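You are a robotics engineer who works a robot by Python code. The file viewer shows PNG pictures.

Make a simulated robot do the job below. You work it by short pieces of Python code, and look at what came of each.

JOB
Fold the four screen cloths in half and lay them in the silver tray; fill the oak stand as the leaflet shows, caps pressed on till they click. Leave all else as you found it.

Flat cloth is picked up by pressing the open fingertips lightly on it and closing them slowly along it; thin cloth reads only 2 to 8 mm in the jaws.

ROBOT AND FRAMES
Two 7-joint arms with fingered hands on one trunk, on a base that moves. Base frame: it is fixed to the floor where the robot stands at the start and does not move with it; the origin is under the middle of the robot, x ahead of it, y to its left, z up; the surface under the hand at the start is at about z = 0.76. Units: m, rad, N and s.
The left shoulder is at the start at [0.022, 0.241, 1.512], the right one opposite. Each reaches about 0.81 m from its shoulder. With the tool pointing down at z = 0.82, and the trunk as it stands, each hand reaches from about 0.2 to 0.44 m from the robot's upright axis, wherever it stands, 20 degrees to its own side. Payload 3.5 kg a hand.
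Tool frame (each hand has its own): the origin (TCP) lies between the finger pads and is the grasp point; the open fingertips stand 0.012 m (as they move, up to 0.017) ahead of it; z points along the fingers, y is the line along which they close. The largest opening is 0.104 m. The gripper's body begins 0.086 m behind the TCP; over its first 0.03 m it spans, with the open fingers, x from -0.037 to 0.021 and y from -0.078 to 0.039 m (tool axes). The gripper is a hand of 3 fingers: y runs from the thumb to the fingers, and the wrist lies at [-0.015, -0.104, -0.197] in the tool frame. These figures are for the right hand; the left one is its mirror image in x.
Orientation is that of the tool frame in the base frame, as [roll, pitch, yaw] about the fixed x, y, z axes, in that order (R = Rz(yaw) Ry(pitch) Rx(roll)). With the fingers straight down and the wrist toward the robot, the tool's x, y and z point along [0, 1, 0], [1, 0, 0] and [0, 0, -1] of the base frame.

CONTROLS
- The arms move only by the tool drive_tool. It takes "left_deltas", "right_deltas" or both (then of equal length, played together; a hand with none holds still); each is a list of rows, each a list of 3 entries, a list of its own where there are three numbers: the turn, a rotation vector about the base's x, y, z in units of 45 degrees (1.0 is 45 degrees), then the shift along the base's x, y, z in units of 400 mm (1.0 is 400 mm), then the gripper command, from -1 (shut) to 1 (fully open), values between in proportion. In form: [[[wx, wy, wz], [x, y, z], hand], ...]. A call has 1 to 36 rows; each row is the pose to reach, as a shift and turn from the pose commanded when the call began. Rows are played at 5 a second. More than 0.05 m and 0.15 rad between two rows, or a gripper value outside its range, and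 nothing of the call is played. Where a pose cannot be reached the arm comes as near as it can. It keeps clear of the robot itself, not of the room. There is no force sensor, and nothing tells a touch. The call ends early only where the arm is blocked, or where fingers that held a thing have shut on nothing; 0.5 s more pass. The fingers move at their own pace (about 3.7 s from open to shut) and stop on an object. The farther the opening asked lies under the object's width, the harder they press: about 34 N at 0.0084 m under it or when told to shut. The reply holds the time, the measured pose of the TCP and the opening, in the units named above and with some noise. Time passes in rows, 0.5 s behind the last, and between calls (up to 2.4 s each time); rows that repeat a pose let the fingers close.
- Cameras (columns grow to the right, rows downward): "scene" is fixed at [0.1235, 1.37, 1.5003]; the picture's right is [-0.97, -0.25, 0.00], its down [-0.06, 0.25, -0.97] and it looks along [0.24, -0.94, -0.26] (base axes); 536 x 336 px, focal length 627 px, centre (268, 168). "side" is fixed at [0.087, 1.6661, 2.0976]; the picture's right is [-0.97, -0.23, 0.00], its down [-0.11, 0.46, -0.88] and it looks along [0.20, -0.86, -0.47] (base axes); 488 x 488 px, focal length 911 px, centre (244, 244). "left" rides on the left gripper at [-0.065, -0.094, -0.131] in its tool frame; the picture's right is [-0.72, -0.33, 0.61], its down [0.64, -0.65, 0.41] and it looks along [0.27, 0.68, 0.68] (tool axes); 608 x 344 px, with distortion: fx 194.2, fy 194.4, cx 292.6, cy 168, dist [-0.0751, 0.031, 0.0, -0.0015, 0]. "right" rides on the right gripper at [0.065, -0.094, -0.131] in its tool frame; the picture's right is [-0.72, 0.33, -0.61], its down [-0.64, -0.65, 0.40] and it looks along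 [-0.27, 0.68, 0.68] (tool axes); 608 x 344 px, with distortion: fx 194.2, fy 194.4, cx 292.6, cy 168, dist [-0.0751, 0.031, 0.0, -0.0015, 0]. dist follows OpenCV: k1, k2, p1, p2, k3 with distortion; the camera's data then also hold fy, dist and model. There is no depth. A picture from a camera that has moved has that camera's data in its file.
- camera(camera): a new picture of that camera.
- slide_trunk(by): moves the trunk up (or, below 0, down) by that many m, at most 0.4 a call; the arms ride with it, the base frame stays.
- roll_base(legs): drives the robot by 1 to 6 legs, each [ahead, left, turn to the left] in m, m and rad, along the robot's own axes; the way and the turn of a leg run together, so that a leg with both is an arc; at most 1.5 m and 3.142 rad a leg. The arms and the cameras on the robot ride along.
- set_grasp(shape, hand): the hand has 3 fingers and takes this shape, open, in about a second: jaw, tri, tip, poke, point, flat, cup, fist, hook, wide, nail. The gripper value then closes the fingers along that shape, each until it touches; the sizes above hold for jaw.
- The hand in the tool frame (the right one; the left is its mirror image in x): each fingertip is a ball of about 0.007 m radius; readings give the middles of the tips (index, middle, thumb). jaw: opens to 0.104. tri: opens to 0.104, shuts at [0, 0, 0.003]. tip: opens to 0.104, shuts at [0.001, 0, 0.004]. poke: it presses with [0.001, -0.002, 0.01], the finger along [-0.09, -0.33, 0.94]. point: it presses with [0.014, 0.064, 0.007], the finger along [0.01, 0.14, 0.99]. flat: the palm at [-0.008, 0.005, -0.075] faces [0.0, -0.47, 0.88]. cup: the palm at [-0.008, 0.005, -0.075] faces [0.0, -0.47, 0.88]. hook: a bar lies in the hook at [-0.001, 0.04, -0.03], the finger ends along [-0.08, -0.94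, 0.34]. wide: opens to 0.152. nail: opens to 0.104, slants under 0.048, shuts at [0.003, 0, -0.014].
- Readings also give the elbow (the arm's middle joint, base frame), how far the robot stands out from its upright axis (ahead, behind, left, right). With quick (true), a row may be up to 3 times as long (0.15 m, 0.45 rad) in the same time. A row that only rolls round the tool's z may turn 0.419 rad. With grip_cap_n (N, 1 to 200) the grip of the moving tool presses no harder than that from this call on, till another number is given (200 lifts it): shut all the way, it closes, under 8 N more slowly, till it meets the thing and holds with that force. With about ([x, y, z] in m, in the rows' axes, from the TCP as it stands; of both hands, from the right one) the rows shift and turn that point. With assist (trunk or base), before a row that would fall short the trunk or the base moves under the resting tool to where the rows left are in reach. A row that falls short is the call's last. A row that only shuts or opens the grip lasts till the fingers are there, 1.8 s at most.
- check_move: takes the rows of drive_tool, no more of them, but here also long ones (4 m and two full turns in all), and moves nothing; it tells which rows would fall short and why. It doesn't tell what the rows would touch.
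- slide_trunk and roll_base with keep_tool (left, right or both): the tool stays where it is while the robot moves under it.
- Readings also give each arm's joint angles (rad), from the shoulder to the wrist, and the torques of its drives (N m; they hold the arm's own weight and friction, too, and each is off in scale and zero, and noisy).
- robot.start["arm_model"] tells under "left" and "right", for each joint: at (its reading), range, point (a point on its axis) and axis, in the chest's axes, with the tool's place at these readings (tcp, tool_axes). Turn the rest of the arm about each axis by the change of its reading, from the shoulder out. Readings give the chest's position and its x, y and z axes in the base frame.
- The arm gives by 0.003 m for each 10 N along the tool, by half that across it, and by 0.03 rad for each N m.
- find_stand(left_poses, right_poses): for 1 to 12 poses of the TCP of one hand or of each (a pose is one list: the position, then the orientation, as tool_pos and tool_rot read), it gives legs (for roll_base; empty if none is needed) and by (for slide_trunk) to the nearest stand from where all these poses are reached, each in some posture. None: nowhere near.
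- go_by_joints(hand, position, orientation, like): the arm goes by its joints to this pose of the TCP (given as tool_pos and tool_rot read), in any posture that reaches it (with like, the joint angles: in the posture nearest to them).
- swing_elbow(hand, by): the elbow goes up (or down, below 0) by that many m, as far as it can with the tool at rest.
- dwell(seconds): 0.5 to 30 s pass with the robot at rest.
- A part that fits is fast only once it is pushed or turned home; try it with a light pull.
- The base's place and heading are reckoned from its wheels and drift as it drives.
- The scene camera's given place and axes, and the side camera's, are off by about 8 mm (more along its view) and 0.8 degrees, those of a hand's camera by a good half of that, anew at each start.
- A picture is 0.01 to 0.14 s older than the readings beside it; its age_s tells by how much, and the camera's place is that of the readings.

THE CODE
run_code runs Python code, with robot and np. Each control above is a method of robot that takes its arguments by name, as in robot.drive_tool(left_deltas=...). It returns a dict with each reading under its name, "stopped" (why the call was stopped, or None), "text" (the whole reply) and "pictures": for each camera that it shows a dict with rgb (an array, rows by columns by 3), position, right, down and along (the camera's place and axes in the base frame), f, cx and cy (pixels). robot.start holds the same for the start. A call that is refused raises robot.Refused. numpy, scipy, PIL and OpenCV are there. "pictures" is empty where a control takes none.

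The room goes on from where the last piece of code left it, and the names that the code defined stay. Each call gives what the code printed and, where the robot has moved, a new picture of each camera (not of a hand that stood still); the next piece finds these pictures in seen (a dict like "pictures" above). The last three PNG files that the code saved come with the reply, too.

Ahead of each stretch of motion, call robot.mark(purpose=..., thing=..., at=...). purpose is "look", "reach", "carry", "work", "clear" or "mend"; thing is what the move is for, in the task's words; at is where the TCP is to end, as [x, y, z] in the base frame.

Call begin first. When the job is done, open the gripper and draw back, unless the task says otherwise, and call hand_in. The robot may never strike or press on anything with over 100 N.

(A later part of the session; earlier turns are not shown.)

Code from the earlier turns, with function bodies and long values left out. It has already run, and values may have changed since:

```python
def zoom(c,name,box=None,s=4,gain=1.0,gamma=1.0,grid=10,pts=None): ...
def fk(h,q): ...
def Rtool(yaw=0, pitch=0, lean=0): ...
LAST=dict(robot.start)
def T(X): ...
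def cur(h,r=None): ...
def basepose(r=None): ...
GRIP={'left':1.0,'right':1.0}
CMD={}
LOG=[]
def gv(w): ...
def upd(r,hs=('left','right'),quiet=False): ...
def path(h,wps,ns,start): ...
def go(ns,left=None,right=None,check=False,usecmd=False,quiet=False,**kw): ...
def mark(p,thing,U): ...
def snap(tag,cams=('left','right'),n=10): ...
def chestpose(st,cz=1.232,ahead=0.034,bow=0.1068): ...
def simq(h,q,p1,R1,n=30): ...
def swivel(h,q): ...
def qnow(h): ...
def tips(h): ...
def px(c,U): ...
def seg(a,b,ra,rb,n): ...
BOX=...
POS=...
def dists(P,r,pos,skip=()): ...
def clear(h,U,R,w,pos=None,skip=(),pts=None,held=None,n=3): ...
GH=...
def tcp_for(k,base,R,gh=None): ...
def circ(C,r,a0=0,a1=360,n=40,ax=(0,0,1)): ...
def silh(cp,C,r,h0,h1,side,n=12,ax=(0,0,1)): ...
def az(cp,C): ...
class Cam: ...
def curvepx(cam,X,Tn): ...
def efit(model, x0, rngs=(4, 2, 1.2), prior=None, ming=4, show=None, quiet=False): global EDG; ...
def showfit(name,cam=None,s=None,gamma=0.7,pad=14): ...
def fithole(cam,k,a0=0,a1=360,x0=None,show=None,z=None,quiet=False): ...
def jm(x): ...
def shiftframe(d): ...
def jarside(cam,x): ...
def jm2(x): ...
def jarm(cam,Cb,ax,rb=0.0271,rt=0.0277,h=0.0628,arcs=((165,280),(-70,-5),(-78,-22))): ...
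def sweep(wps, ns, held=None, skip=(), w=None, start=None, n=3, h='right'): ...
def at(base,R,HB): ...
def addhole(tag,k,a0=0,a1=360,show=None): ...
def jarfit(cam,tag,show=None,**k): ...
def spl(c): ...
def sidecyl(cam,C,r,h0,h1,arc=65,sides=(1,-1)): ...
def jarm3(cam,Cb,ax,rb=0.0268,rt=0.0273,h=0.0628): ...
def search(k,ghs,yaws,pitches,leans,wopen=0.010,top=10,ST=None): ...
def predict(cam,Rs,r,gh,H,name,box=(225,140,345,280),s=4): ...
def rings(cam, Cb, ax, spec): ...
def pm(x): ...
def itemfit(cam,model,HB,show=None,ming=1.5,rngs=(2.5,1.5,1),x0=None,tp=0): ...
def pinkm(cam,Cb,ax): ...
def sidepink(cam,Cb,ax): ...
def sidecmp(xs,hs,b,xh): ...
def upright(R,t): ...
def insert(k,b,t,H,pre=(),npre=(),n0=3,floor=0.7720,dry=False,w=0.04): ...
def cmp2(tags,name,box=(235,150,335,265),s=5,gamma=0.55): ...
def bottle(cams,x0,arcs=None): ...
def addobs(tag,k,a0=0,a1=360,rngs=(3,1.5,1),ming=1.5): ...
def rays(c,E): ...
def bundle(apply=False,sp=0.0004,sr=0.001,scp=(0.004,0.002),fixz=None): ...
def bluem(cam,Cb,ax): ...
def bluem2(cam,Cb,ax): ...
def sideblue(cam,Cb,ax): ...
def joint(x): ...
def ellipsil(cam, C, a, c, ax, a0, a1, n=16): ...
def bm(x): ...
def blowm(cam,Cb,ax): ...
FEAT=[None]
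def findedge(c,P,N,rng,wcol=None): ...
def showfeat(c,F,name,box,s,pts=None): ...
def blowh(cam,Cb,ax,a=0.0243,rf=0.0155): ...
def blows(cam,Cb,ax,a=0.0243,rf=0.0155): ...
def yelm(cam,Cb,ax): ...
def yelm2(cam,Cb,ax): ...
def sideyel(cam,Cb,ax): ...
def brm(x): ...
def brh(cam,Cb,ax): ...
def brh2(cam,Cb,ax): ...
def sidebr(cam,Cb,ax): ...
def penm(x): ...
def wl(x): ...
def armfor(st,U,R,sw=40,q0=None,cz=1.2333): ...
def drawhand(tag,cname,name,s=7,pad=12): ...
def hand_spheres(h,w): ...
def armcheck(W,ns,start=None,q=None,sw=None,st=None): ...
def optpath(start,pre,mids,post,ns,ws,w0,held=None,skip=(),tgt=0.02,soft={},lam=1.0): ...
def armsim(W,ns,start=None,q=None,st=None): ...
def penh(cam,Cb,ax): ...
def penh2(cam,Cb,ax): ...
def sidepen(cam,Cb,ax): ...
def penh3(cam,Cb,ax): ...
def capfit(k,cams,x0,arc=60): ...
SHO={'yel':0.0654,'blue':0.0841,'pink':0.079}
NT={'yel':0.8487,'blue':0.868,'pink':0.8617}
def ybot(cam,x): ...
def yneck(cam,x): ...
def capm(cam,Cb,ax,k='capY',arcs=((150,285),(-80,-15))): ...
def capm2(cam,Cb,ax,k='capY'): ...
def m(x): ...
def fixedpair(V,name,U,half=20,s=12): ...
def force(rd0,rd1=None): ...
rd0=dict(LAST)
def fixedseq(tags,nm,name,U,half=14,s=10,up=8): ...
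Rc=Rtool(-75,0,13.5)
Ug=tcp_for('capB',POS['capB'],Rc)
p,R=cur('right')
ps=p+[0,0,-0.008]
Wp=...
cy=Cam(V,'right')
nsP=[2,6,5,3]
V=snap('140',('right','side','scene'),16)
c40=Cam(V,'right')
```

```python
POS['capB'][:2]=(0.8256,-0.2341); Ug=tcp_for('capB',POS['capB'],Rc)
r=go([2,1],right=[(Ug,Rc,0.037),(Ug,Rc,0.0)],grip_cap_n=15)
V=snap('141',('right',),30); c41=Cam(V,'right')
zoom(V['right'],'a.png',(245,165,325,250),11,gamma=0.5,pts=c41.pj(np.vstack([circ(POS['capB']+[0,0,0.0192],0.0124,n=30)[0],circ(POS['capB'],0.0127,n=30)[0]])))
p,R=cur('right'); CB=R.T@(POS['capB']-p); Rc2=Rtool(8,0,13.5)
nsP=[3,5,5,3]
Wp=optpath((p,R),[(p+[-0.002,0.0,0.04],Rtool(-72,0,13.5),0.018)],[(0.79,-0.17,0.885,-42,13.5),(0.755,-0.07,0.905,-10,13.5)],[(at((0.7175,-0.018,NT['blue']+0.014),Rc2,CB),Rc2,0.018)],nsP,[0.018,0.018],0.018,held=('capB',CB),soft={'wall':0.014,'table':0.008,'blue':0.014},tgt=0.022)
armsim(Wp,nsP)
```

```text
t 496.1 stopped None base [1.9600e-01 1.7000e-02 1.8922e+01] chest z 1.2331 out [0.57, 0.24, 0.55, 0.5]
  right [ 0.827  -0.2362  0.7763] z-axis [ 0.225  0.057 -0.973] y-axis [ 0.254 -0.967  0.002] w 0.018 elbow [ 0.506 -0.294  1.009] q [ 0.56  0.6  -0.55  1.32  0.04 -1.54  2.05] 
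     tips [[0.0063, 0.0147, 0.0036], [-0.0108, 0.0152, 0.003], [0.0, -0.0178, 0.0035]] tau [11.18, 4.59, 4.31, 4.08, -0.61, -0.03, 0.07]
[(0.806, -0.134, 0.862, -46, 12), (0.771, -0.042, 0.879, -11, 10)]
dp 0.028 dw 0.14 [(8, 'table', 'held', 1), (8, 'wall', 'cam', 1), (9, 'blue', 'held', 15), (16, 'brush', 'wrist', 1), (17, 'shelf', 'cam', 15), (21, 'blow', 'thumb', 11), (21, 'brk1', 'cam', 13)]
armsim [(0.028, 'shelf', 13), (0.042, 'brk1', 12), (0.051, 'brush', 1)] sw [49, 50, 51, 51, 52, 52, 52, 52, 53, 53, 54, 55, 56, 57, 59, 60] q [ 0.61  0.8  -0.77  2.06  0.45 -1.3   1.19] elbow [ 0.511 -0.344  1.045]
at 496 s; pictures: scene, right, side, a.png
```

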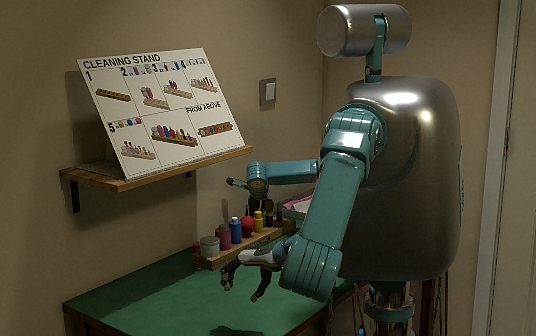

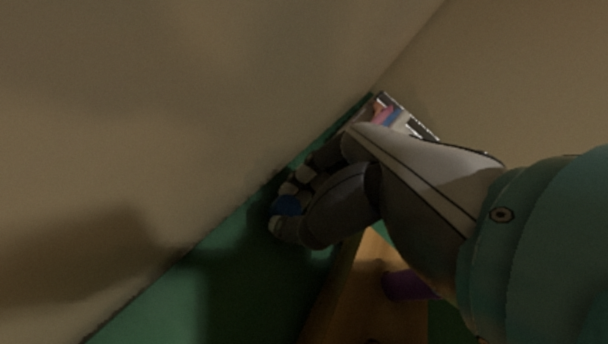

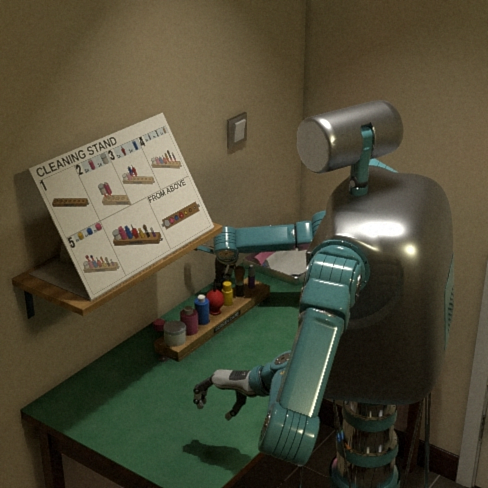

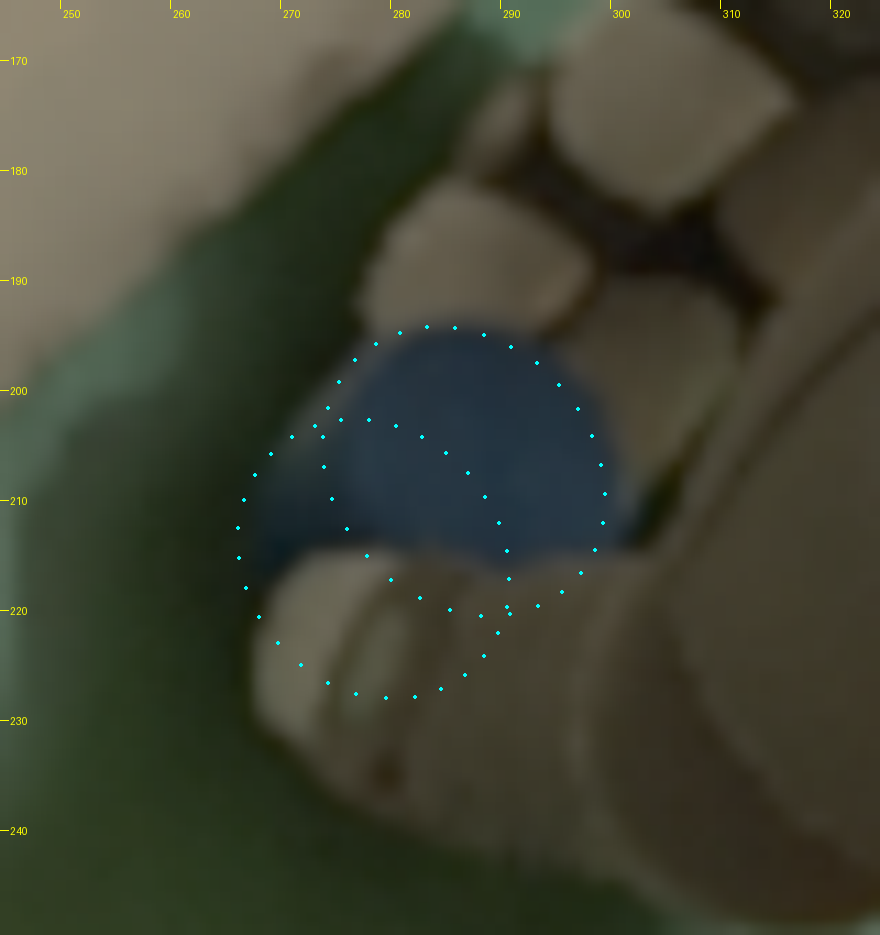

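```python
Rc2=Rtool(10,0,13.5); Ra=Rtool(4,0,13.5); nsP=[3,5,4,3,2]
Wp=optpath((p,R),[(p+[-0.003,0.0,0.04],Rtool(-71,0,13.5),0.018)],[(0.80,-0.15,0.865,-42,13.5),(0.775,-0.06,0.888,-15,13.5)],[(at((0.738,-0.024,NT['blue']+0.016),Ra,CB),Ra,0.018),(at((0.718,-0.018,NT['blue']+0.015),Rc2,CB),Rc2,0.018)],nsP,[0.018,0.018],0.018,held=('capB',CB),soft={'wall':0.014,'table':0.008,'blue':0.014},tgt=0.022)
armsim(Wp,nsP)
```

```text
[(0.806, -0.13, 0.852, -43, 13), (0.782, -0.046, 0.857, -16, 11)]
dp 0.029 dw 0.13 [(8, 'table', 'held', 1), (9, 'wall', 'cam', 1), (10, 'shelf', 'cam', 15), (14, 'blue', 'thumb', 13), (16, 'brush', 'wrist', 1), (20, 'brk1', 'cam', 14), (21, 'blow', 'thumb', 11)]
armsim [(0.035, 'shelf', 12), (0.044, 'brk1', 12), (0.051, 'brush', 1)] sw [50, 50, 51, 52, 52, 53, 53, 53, 53, 54, 54, 55, 57, 58, 60, 61, 61] q [ 0.63  0.82 -0.78  2.06  0.48 -1.27  1.16] elbow [ 0.513 -0.347  1.049]
at 496 s; pictures: none, as the robot has not moved
```

```python
Rc2=Rtool(22,0,13.5); Ra=Rtool(17,0,13.5); nsP=[3,5,5,3,2]
Wp=optpath((p,R),[(p+[-0.003,0.0,0.04],Rtool(-70,0,13.5),0.018)],[(0.80,-0.14,0.858,-38,13.5),(0.775,-0.055,0.875,-4,13.5)],[(at((0.738,-0.025,NT['blue']+0.015),Ra,CB),Ra,0.018),(at((0.7185,-0.018,NT['blue']+0.014),Rc2,CB),Rc2,0.018)],nsP,[0.018,0.018],0.018,held=('capB',CB),soft={'wall':0.014,'table':0.008,'blue':0.016},tgt=0.022)
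armsim(Wp,nsP); go(nsP,right=[(w[0],w[1],0.0) for w in Wp],check=True);
```

```text
[(0.803, -0.159, 0.846, -37, 15), (0.79, -0.063, 0.882, -2, 15)]
dp 0.026 dw 0.14 [(8, 'table', 'held', 1), (9, 'wall', 'cam', 1), (13, 'blue', 'held', 18), (16, 'brush', 'wrist', 1), (17, 'shelf', 'cam', 16), (21, 'blow', 'thumb', 14), (29, 'brk1', 'cam', 14)]
armsim [(0.052, 'brush', 1), (0.068, 'blow', 1), (0.07, 'shelf', 16)] sw [50, 51, 52, 53, 54, 56, 57, 59, 59, 60, 60, 60, 61, 62, 63, 63, 64, 64] q [ 0.65  0.87 -0.79  2.    0.66 -1.11  0.92] elbow [ 0.516 -0.358  1.062]
every row is in reach
right fingertips at the last pose, as now bent (base frame): [[0.68, -0.255, 0.897], [0.681, -0.271, 0.893], [0.648, -0.262, 0.896]]
at 496 s; pictures: scene, side
```

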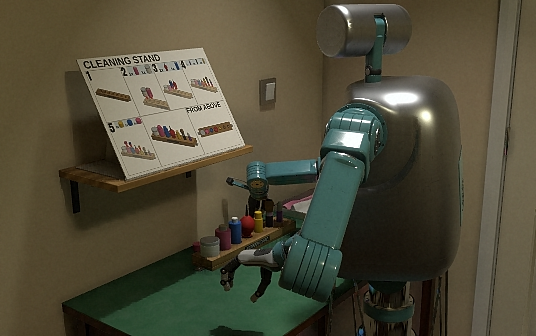

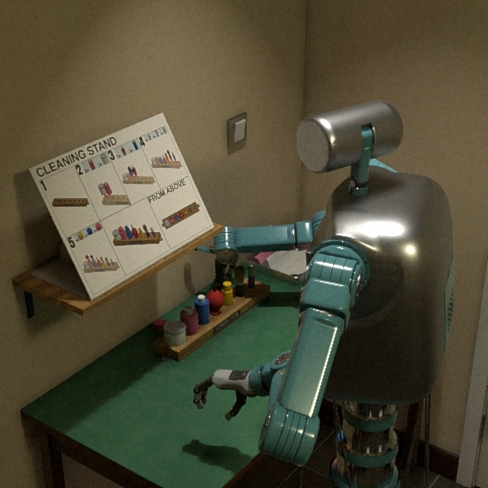

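```python
mark('carry','blue cap to the blue bottle',at(POS['blue']+[0,0,SHO['blue']],Rc2,CB))
r=go(nsP,right=[(w[0],w[1],0.0) for w in Wp])
V=snap('142',('right','side','scene'),30); c42=Cam(V,'right'); s42=Cam(V,'side'); sc42=Cam(V,'scene')
p,R=cur('right'); b0=p+R@CB; print(b0)
P_=np.vstack([circ(b0+[0,0,0.0192],0.0124,n=24)[0],circ(b0,0.0127,n=24)[0],circ([*POS['blue'][:2],NT['blue']],0.0088,n=16)[0]])
zoom(V['right'],'a.png',(230,175,315,255),11,gamma=0.55,pts=c42.pj(P_))
fixedpair(V,'b.png',[0.7175,-0.015,0.875],half=17,s=15)
```

```text
t 500.1 stopped None base [1.9600e-01 1.7000e-02 1.8922e+01] chest z 1.2333 out [0.54, 0.24, 0.55, 0.54]
  right [ 0.7198 -0.0162  0.8982] z-axis [-0.096  0.217 -0.972] y-axis [ 0.926  0.377 -0.007] w 0.017 elbow [ 0.516 -0.358  1.063] q [ 0.64  0.88 -0.78  2.02  0.67 -1.12  0.92] 
     tips [[0.0067, 0.014, 0.0045], [-0.0105, 0.0148, 0.0043], [0.0, -0.0178, 0.0035]] tau [10.44, 3.9, 6.1, 3.14, -0.16, 0.49, 0.0]
[ 0.71779796 -0.01790987  0.88191758]
at 500 s; pictures: scene, right, side, a.png, b.png
```

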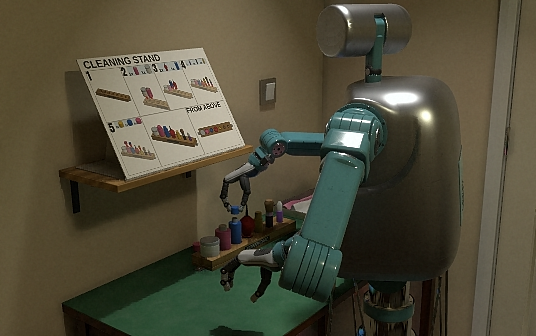

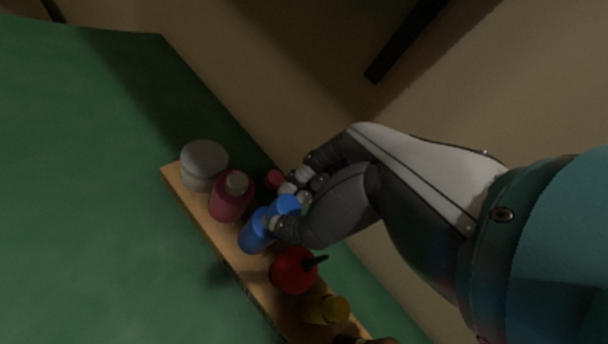

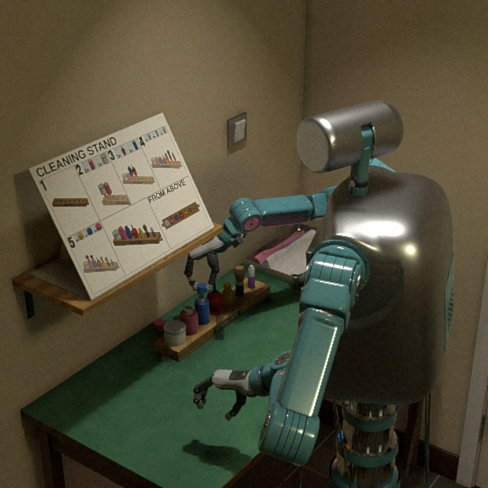

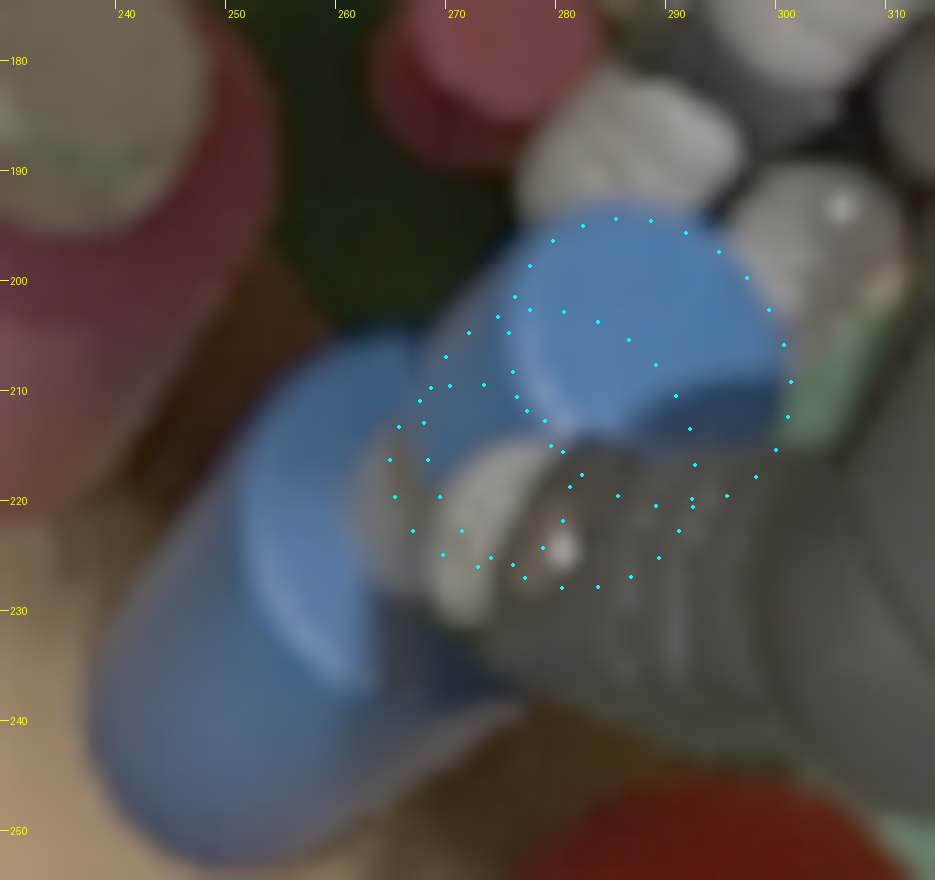

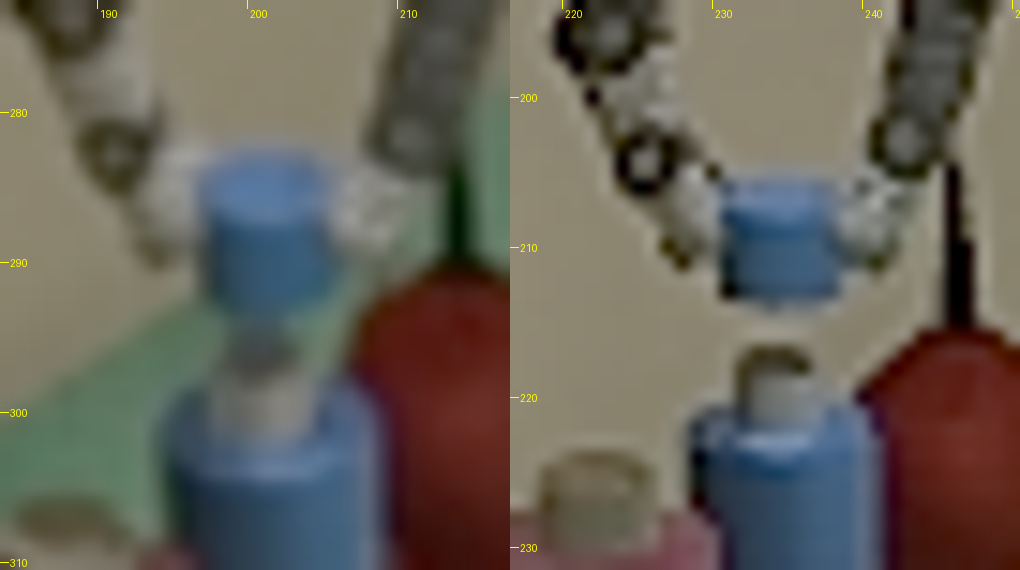

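```python
BLU=('blu',lambda I:I[...,2]-I[...,0])
zb=0.7707
def capH(cam,C,ax,r): return rings(cam,C,ax,[('c',0.0185,r-0.0002,105,265),('c',0.0005,r,-80,-25),('s',r,0.002,0.016,-1)])
def capF(cam,C,ax,r): return rings(cam,C,ax,[('c',0.0188,r-0.0003,110,250),('c',0.0003,r,-70,70),('s',r,0.002,0.016,-1),('s',r,0.002,0.016,1)])
def botH(cam,C,r=0.0189): return rings(cam,C,(0,0,1),[('s',r,0.028,0.078,-1),('s',r,0.028,0.06,1),('c',0.0835,r-0.0002,-135,-85),('c',0.0848,0.0090,-80,0)])
def botF(cam,C,r=0.0189): return rings(cam,C,(0,0,1),[('s',r,0.055,0.08,-1),('s',r,0.055,0.08,1),('c',0.0848,0.0090,-70,70)])
for F in (BLU,None):
    FEAT[0]=F; print(F and F[0])
    xc=efit(lambda x:capH(c42,x[:3],[x[3],x[4],1],x[5])+capF(s42,x[:3],[x[3],x[4],1],x[6])+capF(sc42,x[:3],[x[3],x[4],1],x[6]),[*b0,0,0,0.0127,0.0127],rngs=(2,1.2,1),ming=1.5,prior=lambda x:5*x[3:5])
    if F: showfeat(c42.raw,BLU,'a.png',(230,180,315,258),10,pts=np.vstack([p for c,e,p in EDG if c is c42]))
    xb=efit(lambda x:botH(c42,x[:3],x[3])+botF(s42,x[:3],x[4])+botF(sc42,x[:3],x[4]),[0.7175,-0.0147,zb,0.0189,0.0189],rngs=(2,1.2,1),ming=1.5)
    if F: showfit('b.png',c42)
    print('neck - cap',((xb[:2]-xc[:2])*1000).round(1))
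FEAT[0]=None
```

```text
blu
fit [ 0.718  -0.0172  0.8835 -0.023   0.0318  0.0125  0.0107] | n,mean,sd [(20, 0.04, 0.16), (4, -0.24, 0.95), (6, 0.25, 0.89), (17, 0.15, 0.03), (16, 0.47, 0.27), (10, 0.38, 0.21), (10, -0.14, 0.23), (17, 0.04, 0.08), (17, 0.18, 0.06), (10, 0.14, 0.12), (10, -0.29, 0.2)]
fit [ 0.7167 -0.0141  0.7733  0.0179  0.0186] | n,mean,sd [(8, 0.04, 0.24), (9, -0.27, 0.31), (6, 0.46, 0.04), (10, -0.27, 0.38), (2, 0.42, 0.6), (10, 0.22, 0.05), (17, 0.2, 0.11), (6, 0.38, 0.15), (10, -0.03, 0.07), (17, 0.02, 0.12)]
neck - cap [-1.3  3.1]
None
fit [ 0.7179 -0.017   0.883  -0.0142  0.0168  0.0131  0.0123] | n,mean,sd [(20, 0.06, 0.38), (6, 0.06, 0.22), (5, -0.05, 0.03), (17, 0.07, 0.09), (17, 0.07, 0.27), (10, 0.07, 0.04), (10, -0.04, 0.08), (17, 0.05, 0.15), (17, -0.02, 0.11), (10, 0.11, 0.12), (9, -0.3, 0.1)]
fit [ 0.7178 -0.0147  0.7709  0.0187  0.0191] | n,mean,sd [(9, -0.35, 0.13), (10, -0.0, 0.2), (6, -0.17, 0.19), (9, -0.01, 0.34), (9, -0.09, 0.15), (10, 0.12, 0.04), (17, -0.38, 0.06), (10, -0.19, 0.22), (10, -0.24, 0.04), (17, 1.07, 0.07)]
neck - cap [-0.1  2.3]
at 500 s; pictures: a.png, b.png
```

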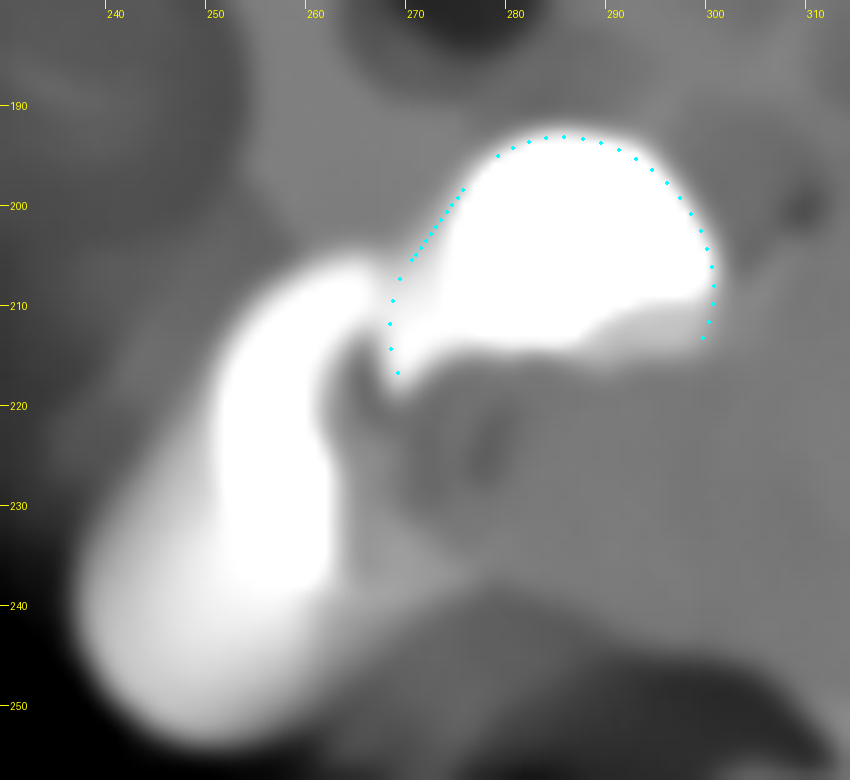

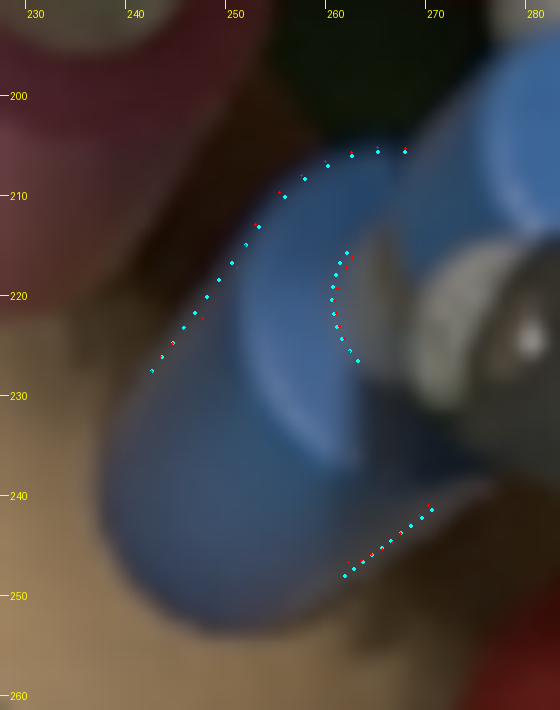

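```python
def capon(b,t,neck,ztop,zseat,over=0.008,**kw):
    p,R=cur('right'); HB=R.T@(b-p); R2=upright(R,t); A=lambda z:(at((neck[0],neck[1],z),R2,HB),R2,0)
    r=go([2,1,3,3,1],right=[A(ztop+0.006),A(ztop+0.002),A(zseat+0.002),A(zseat-over),A(zseat-over)],**kw)
    print('cmd-meas',((CMD['right'][0]-cur('right')[0])*1000).round(1),'force',force(rd0),'cap bottom by hand',(cur('right')[0]+cur('right')[1]@HB).round(4)); return A(zseat)
rd0=dict(LAST)
mark('work','blue cap pressed onto the blue bottle',at((0.7176,-0.0145,0.8555),Rc2,CB))
SEAT=capon(np.array([0.7179,-0.017,0.883]),np.array([-0.012,0.014]),(0.7176,-0.0145),NT['blue'],0.8555)
V=snap('143',('right','side','scene'),24)
cmp2(('142','143'),'a.png',box=(235,175,315,250),s=6); fixedpair(V,'b.png',[0.7175,-0.015,0.865],half=17,s=15)
```

```text
t 502.3 stopped None base [1.9600e-01 1.7000e-02 1.8922e+01] chest z 1.2335 out [0.54, 0.24, 0.56, 0.53]
  right [ 0.7213 -0.0133  0.8698] z-axis [-0.096  0.231 -0.968] y-axis [ 0.926  0.376 -0.002] w 0.0177 elbow [ 0.509 -0.354  1.051] q [ 0.59  0.85 -0.79  1.95  0.63 -1.03  0.9 ] 
     tips [[0.005, 0.0135, 0.0035], [-0.0114, 0.0139, 0.0023], [0.0013, -0.0183, 0.0031]] tau [3.93, 4.08, 1.48, -0.17, -0.15, -0.62, -0.19]
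cmd-meas [-1.6 -0.6 -7.1] force [  0.6   1.  -15. ] cap bottom by hand [ 0.7194 -0.0139  0.8546]
at 502 s; pictures: scene, right, side, a.png, b.png
```

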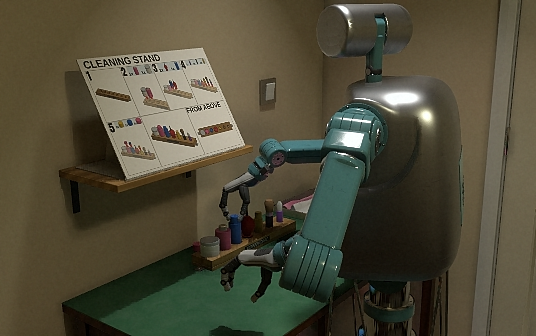

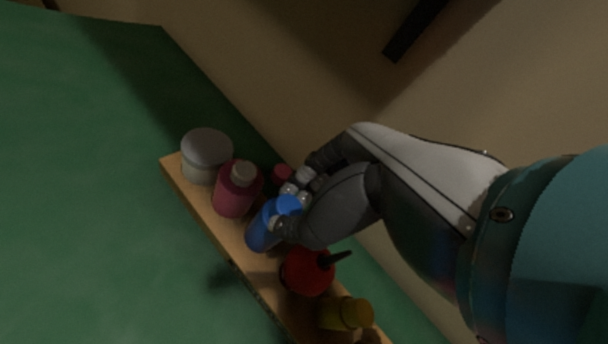

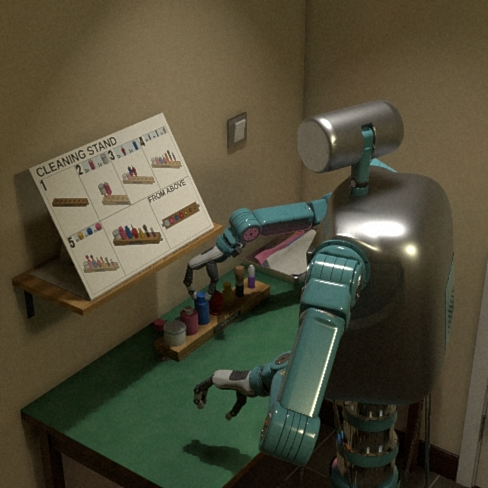

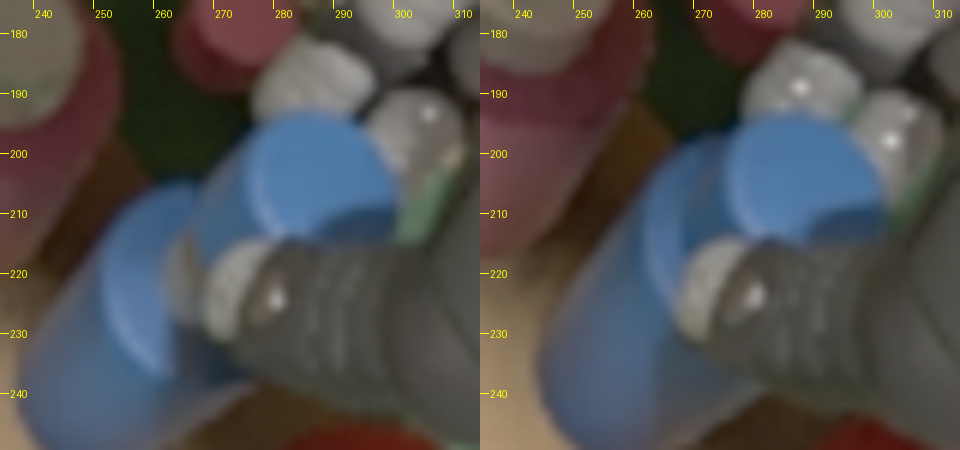

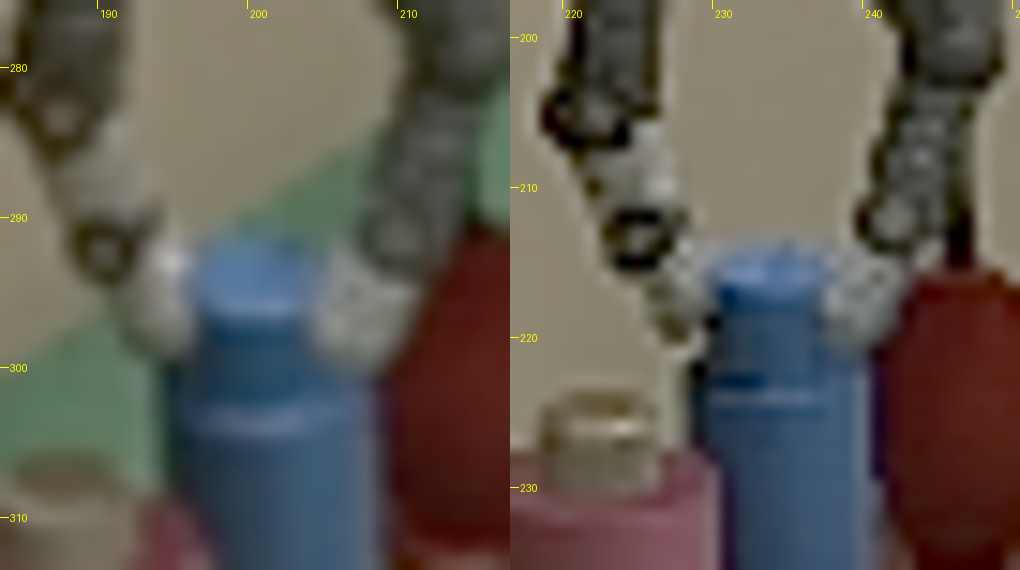

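```python
mark('work','light pull on the blue cap',SEAT[0]+[0,0,0.007])
r=go([3],right=[(SEAT[0]+[0,0,0.007],SEAT[1],0)],usecmd=True)
print('cmd-meas',((CMD['right'][0]-cur('right')[0])*1000).round(1),'force',force(rd0))
V=snap('144',('right','side','scene'),24)
cmp2(('143','144'),'a.png',box=(235,175,315,250),s=6)
fixedseq(('142','143','144'),'side','b.png',[0.7175,-0.015,0.858],s=13); fixedseq(('142','143','144'),'scene','c.png',[0.7175,-0.015,0.858],s=13)
```

```text
t 503.3 stopped None base [1.9600e-01 1.7000e-02 1.8922e+01] chest z 1.2333 out [0.54, 0.24, 0.55, 0.53]
  right [ 0.7203 -0.014   0.8779] z-axis [-0.103  0.226 -0.969] y-axis [ 0.926  0.377 -0.01 ] w 0.017 elbow [ 0.512 -0.354  1.054] q [ 0.61  0.86 -0.78  1.97  0.65 -1.06  0.9 ] 
     tips [[0.005, 0.0135, 0.0035], [-0.0114, 0.0139, 0.0023], [-0.0012, -0.0181, 0.0027]] tau [9.69, 4.51, 6.64, 4.12, -0.17, 0.72, 0.15]
cmd-meas [-0.6  0.1 -0.2] force [-3.4 -2.7  3.1]
at 503 s; pictures: scene, right, side, a.png, b.png, c.png
```

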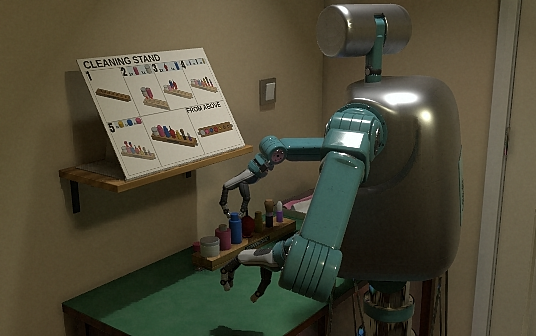

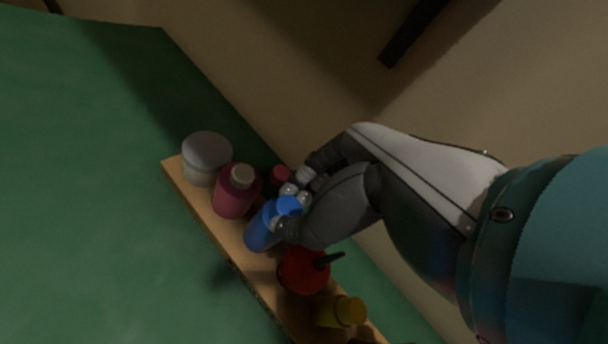

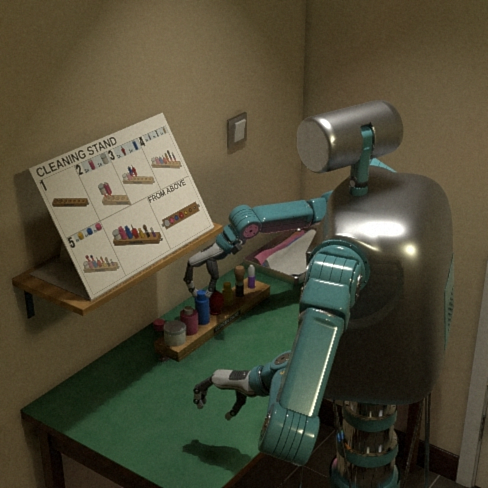

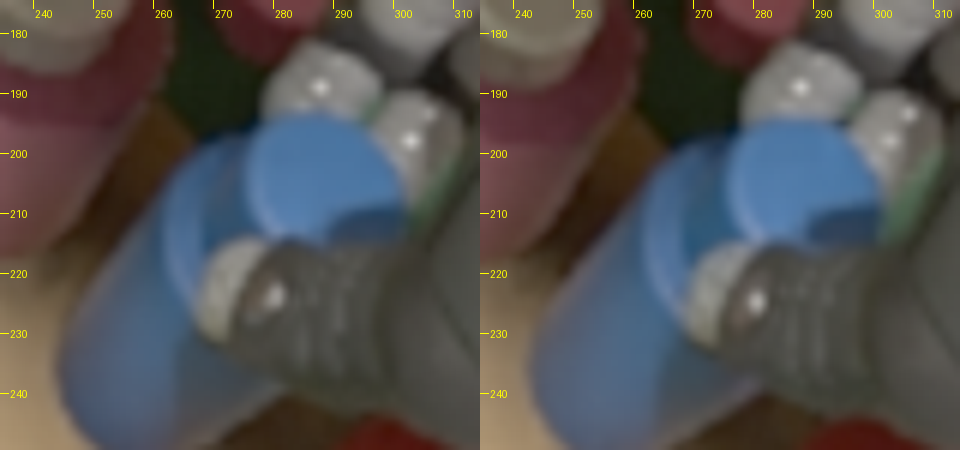

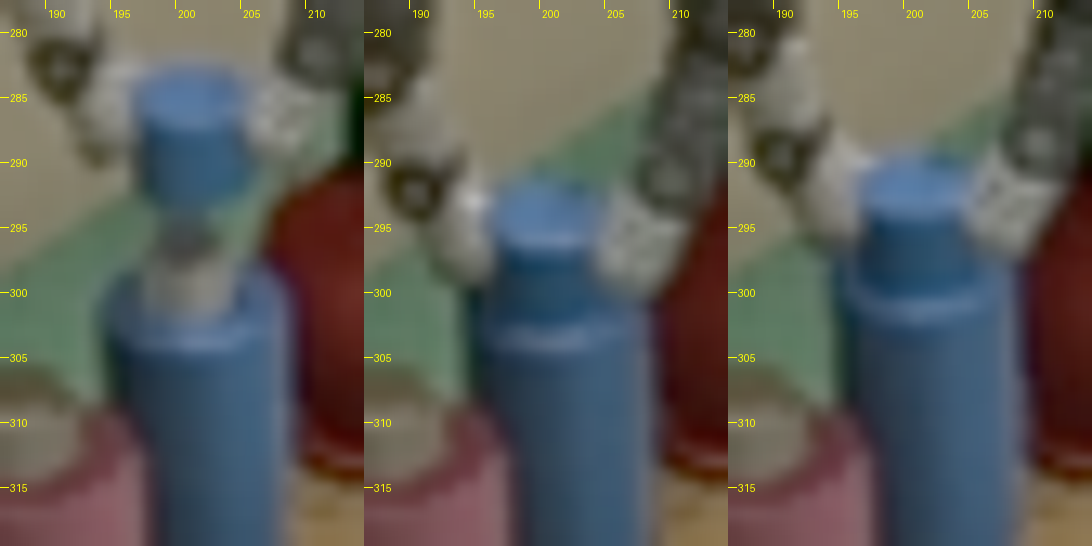

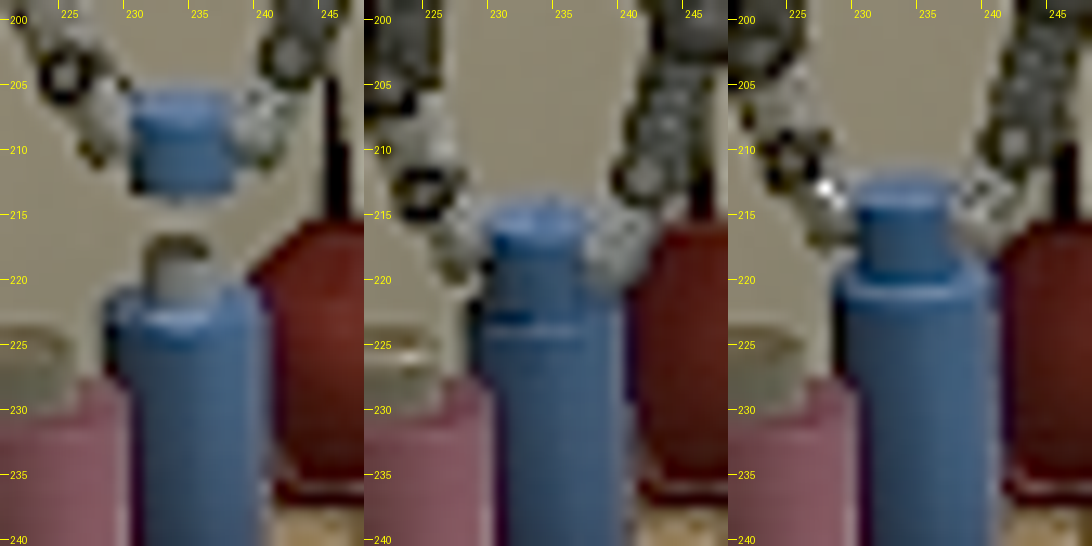

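```python
POS['capB']=POS['blue']+[0,0,0.0848]; BOX['brk2']=((0.859,0.018,0.98),(0.866,0.04,1.08)); BOX['brk1']=((0.68,0.016,1.068),(0.865,0.04,1.08))
best=[]
for yaw in range(-86,-62,2):
    for lean in range(11,22,1):
        R=Rtool(yaw,0,lean); U=tcp_for('capP',POS['capP'],R,0.0125); c=clear('right',U,R,0.045,skip=('capP','table'),n=5)
        best.append((min(d+(4 if p_=='cam' else 0) for d,k,p_ in c),yaw,lean,c[:4]))
for b in sorted(best,reverse=True)[:5]: print(b)
seat=POS['pink']+[0,0,0.0795]
for lean in (15,17):
    print(lean,[(yaw,clear('right',tcp_for('capP',seat,Rtool(yaw,0,lean),0.0125),Rtool(yaw,0,lean),0.044,skip=('capP','pink'),n=1)[0],clear('right',tcp_for('capP',seat+[0,0,0.024],Rtool(yaw,0,lean),0.0125),Rtool(yaw,0,lean),0.024,skip=('capP','pink'),n=1)[0]) for yaw in (25,32,39,46)])
```

```text
(20, -76, 16, [(16, 'wall', 'cam'), (21, 'pink', 'palm'), (28, 'jar', 'wrist'), (39, 'blue', 'palm')])
(19, -74, 14, [(15, 'wall', 'cam'), (23, 'pink', 'palm'), (31, 'jar', 'wrist'), (42, 'stand', 'thumb')])
(19, -78, 17, [(16, 'wall', 'cam'), (19, 'pink', 'palm'), (27, 'jar', 'wrist'), (37, 'blue', 'palm')])
(18, -76, 17, [(18, 'wall', 'tip'), (19, 'pink', 'palm'), (27, 'jar', 'wrist'), (38, 'blue', 'palm')])
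(18, -76, 15, [(14, 'wall', 'cam'), (22, 'pink', 'palm'), (30, 'jar', 'wrist'), (41, 'blue', 'palm')])
15 [(25, (19, 'shelf', 'wrist'), (13, 'shelf', 'wrist')), (32, (24, 'jar', 'tip'), (19, 'shelf', 'wrist')), (39, (21, 'blue', 'tip'), (22, 'shelf', 'cam')), (46, (17, 'capB', 'thumb'), (21, 'shelf', 'cam'))]
17 [(25, (25, 'shelf', 'wrist'), (19, 'shelf', 'wrist')), (32, (24, 'jar', 'tip'), (21, 'shelf', 'cam')), (39, (21, 'blue', 'tip'), (20, 'shelf', 'cam')), (46, (16, 'capB', 'thumb'), (21, 'shelf', 'cam'))]
at 503 s; pictures: none, as the robot has not moved
```

```python
Rc=Rtool(-76,0,16.5); GH['capP']=0.0125; Ug=tcp_for('capP',POS['capP'],Rc); print(Ug)
p,R=cur('right'); ps=p+[0,0,-0.0072]
nsP=[2,4,5,5,2]
Wp=optpath((ps,R),[(ps+[0.003,-0.002,0.022],R,0.042)],[(0.775,-0.025,0.875,-2,17),(0.80,0.005,0.835,-38,18)],[(Ug+[-0.005,-0.002,0.030],Rtool(-73,0,16.5),0.046),(Ug+[-0.001,0,0.014],Rc,0.046)],nsP,[0.044,0.046],0.042,soft={'capB':0.010,'blue':0.014,'wall':0.016,'capP':0.006},tgt=0.022)
q=armsim(Wp,nsP,start=(ps,R)); armcheck(Wp,nsP,start=(ps,R),sw=(20,35))
g0=GRIP['right']; GRIP['right']=gv(0.042); go(nsP,right=Wp,check=True); GRIP['right']=g0
```

```text
[0.82270883 0.03936542 0.7764239 ]
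[(0.777, -0.035, 0.884, -2, 18), (0.802, -0.014, 0.826, -40, 21)]
dp 0.019 dw 0.14 [(7, 'capB', 'tip', 1), (10, 'capP', 'tip', 18), (13, 'blue', 'tip', 1), (15, 'wall', 'finger', 9), (16, 'table', 'tip', 18), (20, 'blow', 'thumb', 5), (20, 'brk1', 'wrist', 12)]
armsim [(0.01, 'shelf', 18), (0.019, 'brk1', 16), (0.034, 'leaflet', 18)] sw [64, 64, 63, 62, 60, 57, 55, 52, 48, 44, 41, 38, 34, 31, 29, 28, 28, 28] q [ 0.96 -0.14 -0.65  0.57 -0.28 -1.54  2.3 ] elbow [ 0.532 -0.06   1.055]
arm [(np.float64(0.007), 'shelf', 35), (np.float64(0.018), 'brk1', 35), (np.float64(0.032), 'leaflet', 35)] q min [ 0.31 -0.17 -0.77  0.57 -0.42 -1.68  0.31  0.  ] max [ 0.987  0.514 -0.119  1.973  0.553 -1.306  2.333  0.   ]
every row is in reach
right fingertips at the last pose, as now bent (base frame): [[0.784, -0.259, 0.789], [0.768, -0.257, 0.785], [0.782, -0.227, 0.788]]
at 503 s; pictures: scene, side
```

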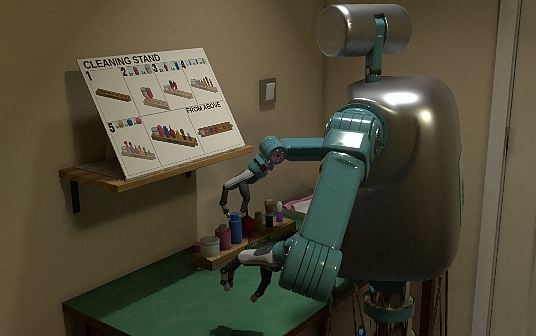

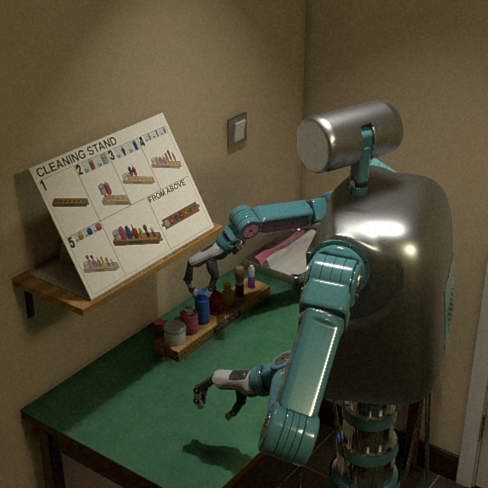

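```python
def armsim(W,ns,start=None,q=None,st=None,cz=None):
    cz=LAST['chest position'][2] if cz is None else cz; start=start or cur('right')
    rows,e,g,dp,dw,(P,Rs,G)=path('right',W,ns,start); st=basepose() if st is None else st; best={}; q=qnow('right') if q is None else q
    ax=np.array(LAST['chest axes']); bow=np.arcsin(-ax[0][2]); cp=T(LAST['chest position']); ahead=np.hypot(*(cp[:2]-basepose()[:2]))
    o,Rb=chestpose(st,cz=cz,ahead=ahead,bow=bow); sw=[]; q=simq('right',q,Rb.T@(start[0]-o),Rb.T@start[1])
    for i,(p,R) in enumerate(zip(P,Rs)):
        q=simq('right',q,Rb.T@(p-o),Rb.T@R,n=4); pts=fk('right',q)[2]@Rb.T+o; sw.append(round(swivel('right',q)))
        E=np.array(seg(pts[5],pts[3],0.042,0.06,13)+seg(pts[3],pts[1],0.062,0.07,5))
        for k,d in dists(E[:,:3],E[:,3],POS).items(): best[k]=min(best.get(k,(9,)),(round(float(d.min()),3),k,i+1))
    print('armsim',sorted(best.values())[:4],'sw',sw,'q',q.round(2),'elbow',pts[3].round(3)); return q
W2=Wp[:-1]+[(Ug,Rc,0.046)]
for cz in (1.2333,1.203,1.193,1.183): armsim(W2,nsP,start=(ps,R),cz=cz)
armsim(W2,nsP,start=(ps,R),st=(0.21,0.08,18.9))
print([(round(r['time_s']),np.round(r['chest position'],3).tolist(),round(r['chest axes'][0][2],3)) for r in LOG[:12] if 'chest axes' in r]); print(robot.start.get('chest position'),robot.start.get('chest axes'))
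print(tips('left'))
```

```text
armsim [(0.011, 'shelf', 18), (0.02, 'brk1', 16), (0.034, 'leaflet', 18), (0.078, 'pink', 18)] sw [64, 64, 63, 62, 60, 58, 55, 52, 48, 45, 41, 38, 34, 31, 29, 28, 28, 28] q [ 0.98 -0.16 -0.65  0.48 -0.28 -1.48  2.33] elbow [ 0.534 -0.052  1.058]
armsim [(0.025, 'brk1', 12), (0.032, 'shelf', 16), (0.053, 'leaflet', 16), (0.072, 'pink', 18)] sw [63, 63, 63, 62, 60, 58, 56, 53, 50, 47, 44, 41, 38, 35, 33, 31, 31, 31] q [ 0.94 -0.09 -0.7   0.71 -0.23 -1.64  2.28] elbow [ 0.537 -0.073  1.017]
armsim [(0.025, 'brk1', 12), (0.033, 'shelf', 10), (0.057, 'leaflet', 12), (0.07, 'pink', 18)] sw [63, 63, 63, 62, 60, 58, 56, 54, 51, 48, 45, 42, 39, 36, 34, 33, 32, 32] q [ 0.94 -0.07 -0.71  0.77 -0.21 -1.68  2.27] elbow [ 0.539 -0.077  1.006]
armsim [(0.025, 'brk1', 12), (0.033, 'shelf', 10), (0.057, 'leaflet', 12), (0.068, 'pink', 18)] sw [63, 63, 63, 62, 60, 58, 56, 54, 51, 48, 46, 43, 40, 37, 35, 34, 33, 33] q [ 0.95 -0.06 -0.73  0.81 -0.19 -1.72  2.26] elbow [ 0.542 -0.081  0.996]
armsim [(0.025, 'brk1', 12), (0.033, 'shelf', 10), (0.057, 'leaflet', 12), (0.07, 'pink', 18)] sw [74, 74, 74, 73, 70, 68, 64, 60, 56, 52, 47, 43, 39, 35, 33, 31, 30, 30] q [ 0.75  0.08 -0.65  1.01 -0.26 -1.67  2.23] elbow [ 0.532 -0.071  1.002]
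[(3, [0.002, -0.0, 1.512], -0.005), (6, [0.133, 0.207, 1.512], -0.005), (10, [0.167, 0.194, 1.233], -0.107), (12, [0.167, 0.194, 1.232], -0.107), (13, [0.167, 0.194, 1.232], -0.107), (20, [0.166, 0.194, 1.232], -0.107), (23, [0.167, 0.194, 1.232], -0.107), (27, [0.167, 0.194, 1.232], -0.107), (34, [0.167, 0.194, 1.232], -0.107), (36, [0.167, 0.194, 1.232], -0.107), (39, [0.167, 0.194, 1.232], -0.107), (43, [0.167, 0.194, 1.232], -0.107)]
[0.0018, -0.0, 1.5122] [[1.0, 0.0, -0.005], [0.0, 1.0, 0.0], [0.005, 0.0, 1.0]]
[[0.4498 0.3192 0.8572]
 [0.4448 0.3361 0.8584]
 [0.3919 0.3059 0.8354]]
at 503 s; pictures: none, as the robot has not moved
```

```python
mark('clear','capped blue bottle',Wp[1][0])
r=go([2,1],right=[(ps,R,0.0),(ps,R,0.042)],quiet=True)
W1=[Wp[0],(np.array([0.775,-0.034,0.886]),Rtool(0,0,18),0.044)]
sweep(W1,[2,4],start=CMD['right'],n=5)
mark('reach','pink cap',Ug)
r=go([2,4],right=W1,usecmd=True)
r=upd(robot.slide_trunk(by=-0.04,keep_tool='right'))
CMD['right']=cur('right'); CMD['left']=cur('left'); print(tips('left'),LAST['chest axes'][0])
```

```text
dp 0.019 dw 0.13 [(5, 'capB', 'tip', 4), (12, 'blue', 'tip', 4), (22, 'blow', 'thumb', 5), (22, 'brk1', 'cam', 6), (23, 'shelf', 'cam', 5)]
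t 507.0 stopped None base [1.9600e-01 1.7000e-02 1.8922e+01] chest z 1.2335 out [0.59, 0.24, 0.55, 0.52]
  right [ 0.7752 -0.034   0.8862] z-axis [ 0.001  0.314 -0.95 ] y-axis [1.    0.001 0.002] w 0.0425 elbow [ 0.513 -0.34   1.043] q [ 0.6   0.79 -0.7   1.89  0.47 -1.16  1.22] 
     tips [[0.006, 0.0293, 0.0041], [-0.0114, 0.0292, 0.0042], [-0.0001, -0.0303, 0.0031]] tau [10.29, 3.79, 5.82, 3.69, -0.37, 0.49, 0.11]
t 508.4 stopped None base [1.9600e-01 1.7000e-02 1.8922e+01] chest z 1.1932 out [0.59, 0.24, 0.52, 0.53]
  left [0.4193 0.3154 0.81  ] z-axis [ 0.349  0.122 -0.929] y-axis [0.88 0.3  0.37] w 0.048 elbow [0.022 0.427 0.989] q [-0.43  0.79 -0.6   2.47 -0.74 -1.03  1.22] 
     tips [[-0.0062, 0.0309, 0.0047], [0.0114, 0.032, 0.0039], [0.0, -0.0321, 0.0032]] tau [-0.18, 2.51, 1.94, 5.4, -0.78, 0.27, 0.04]
  right [ 0.7754 -0.0339  0.8869] z-axis [ 0.001  0.314 -0.95 ] y-axis [1.    0.002 0.002] w 0.0425 elbow [ 0.529 -0.346  1.016] q [ 0.66  0.84 -0.66  2.    0.53 -1.28  1.23] 
     tips [[0.006, 0.0293, 0.0041], [-0.0114, 0.0292, 0.0042], [-0.0001, -0.0303, 0.0031]] tau [10.38, 4.36, 6.06, 3.09, -0.36, 0.52, 0.04]
[[0.4501 0.3194 0.817 ]
 [0.4451 0.3363 0.8182]
 [0.3921 0.3062 0.7952]] [0.9903, -0.019, -0.1379]
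at 508 s; pictures: scene, right, left, side
```

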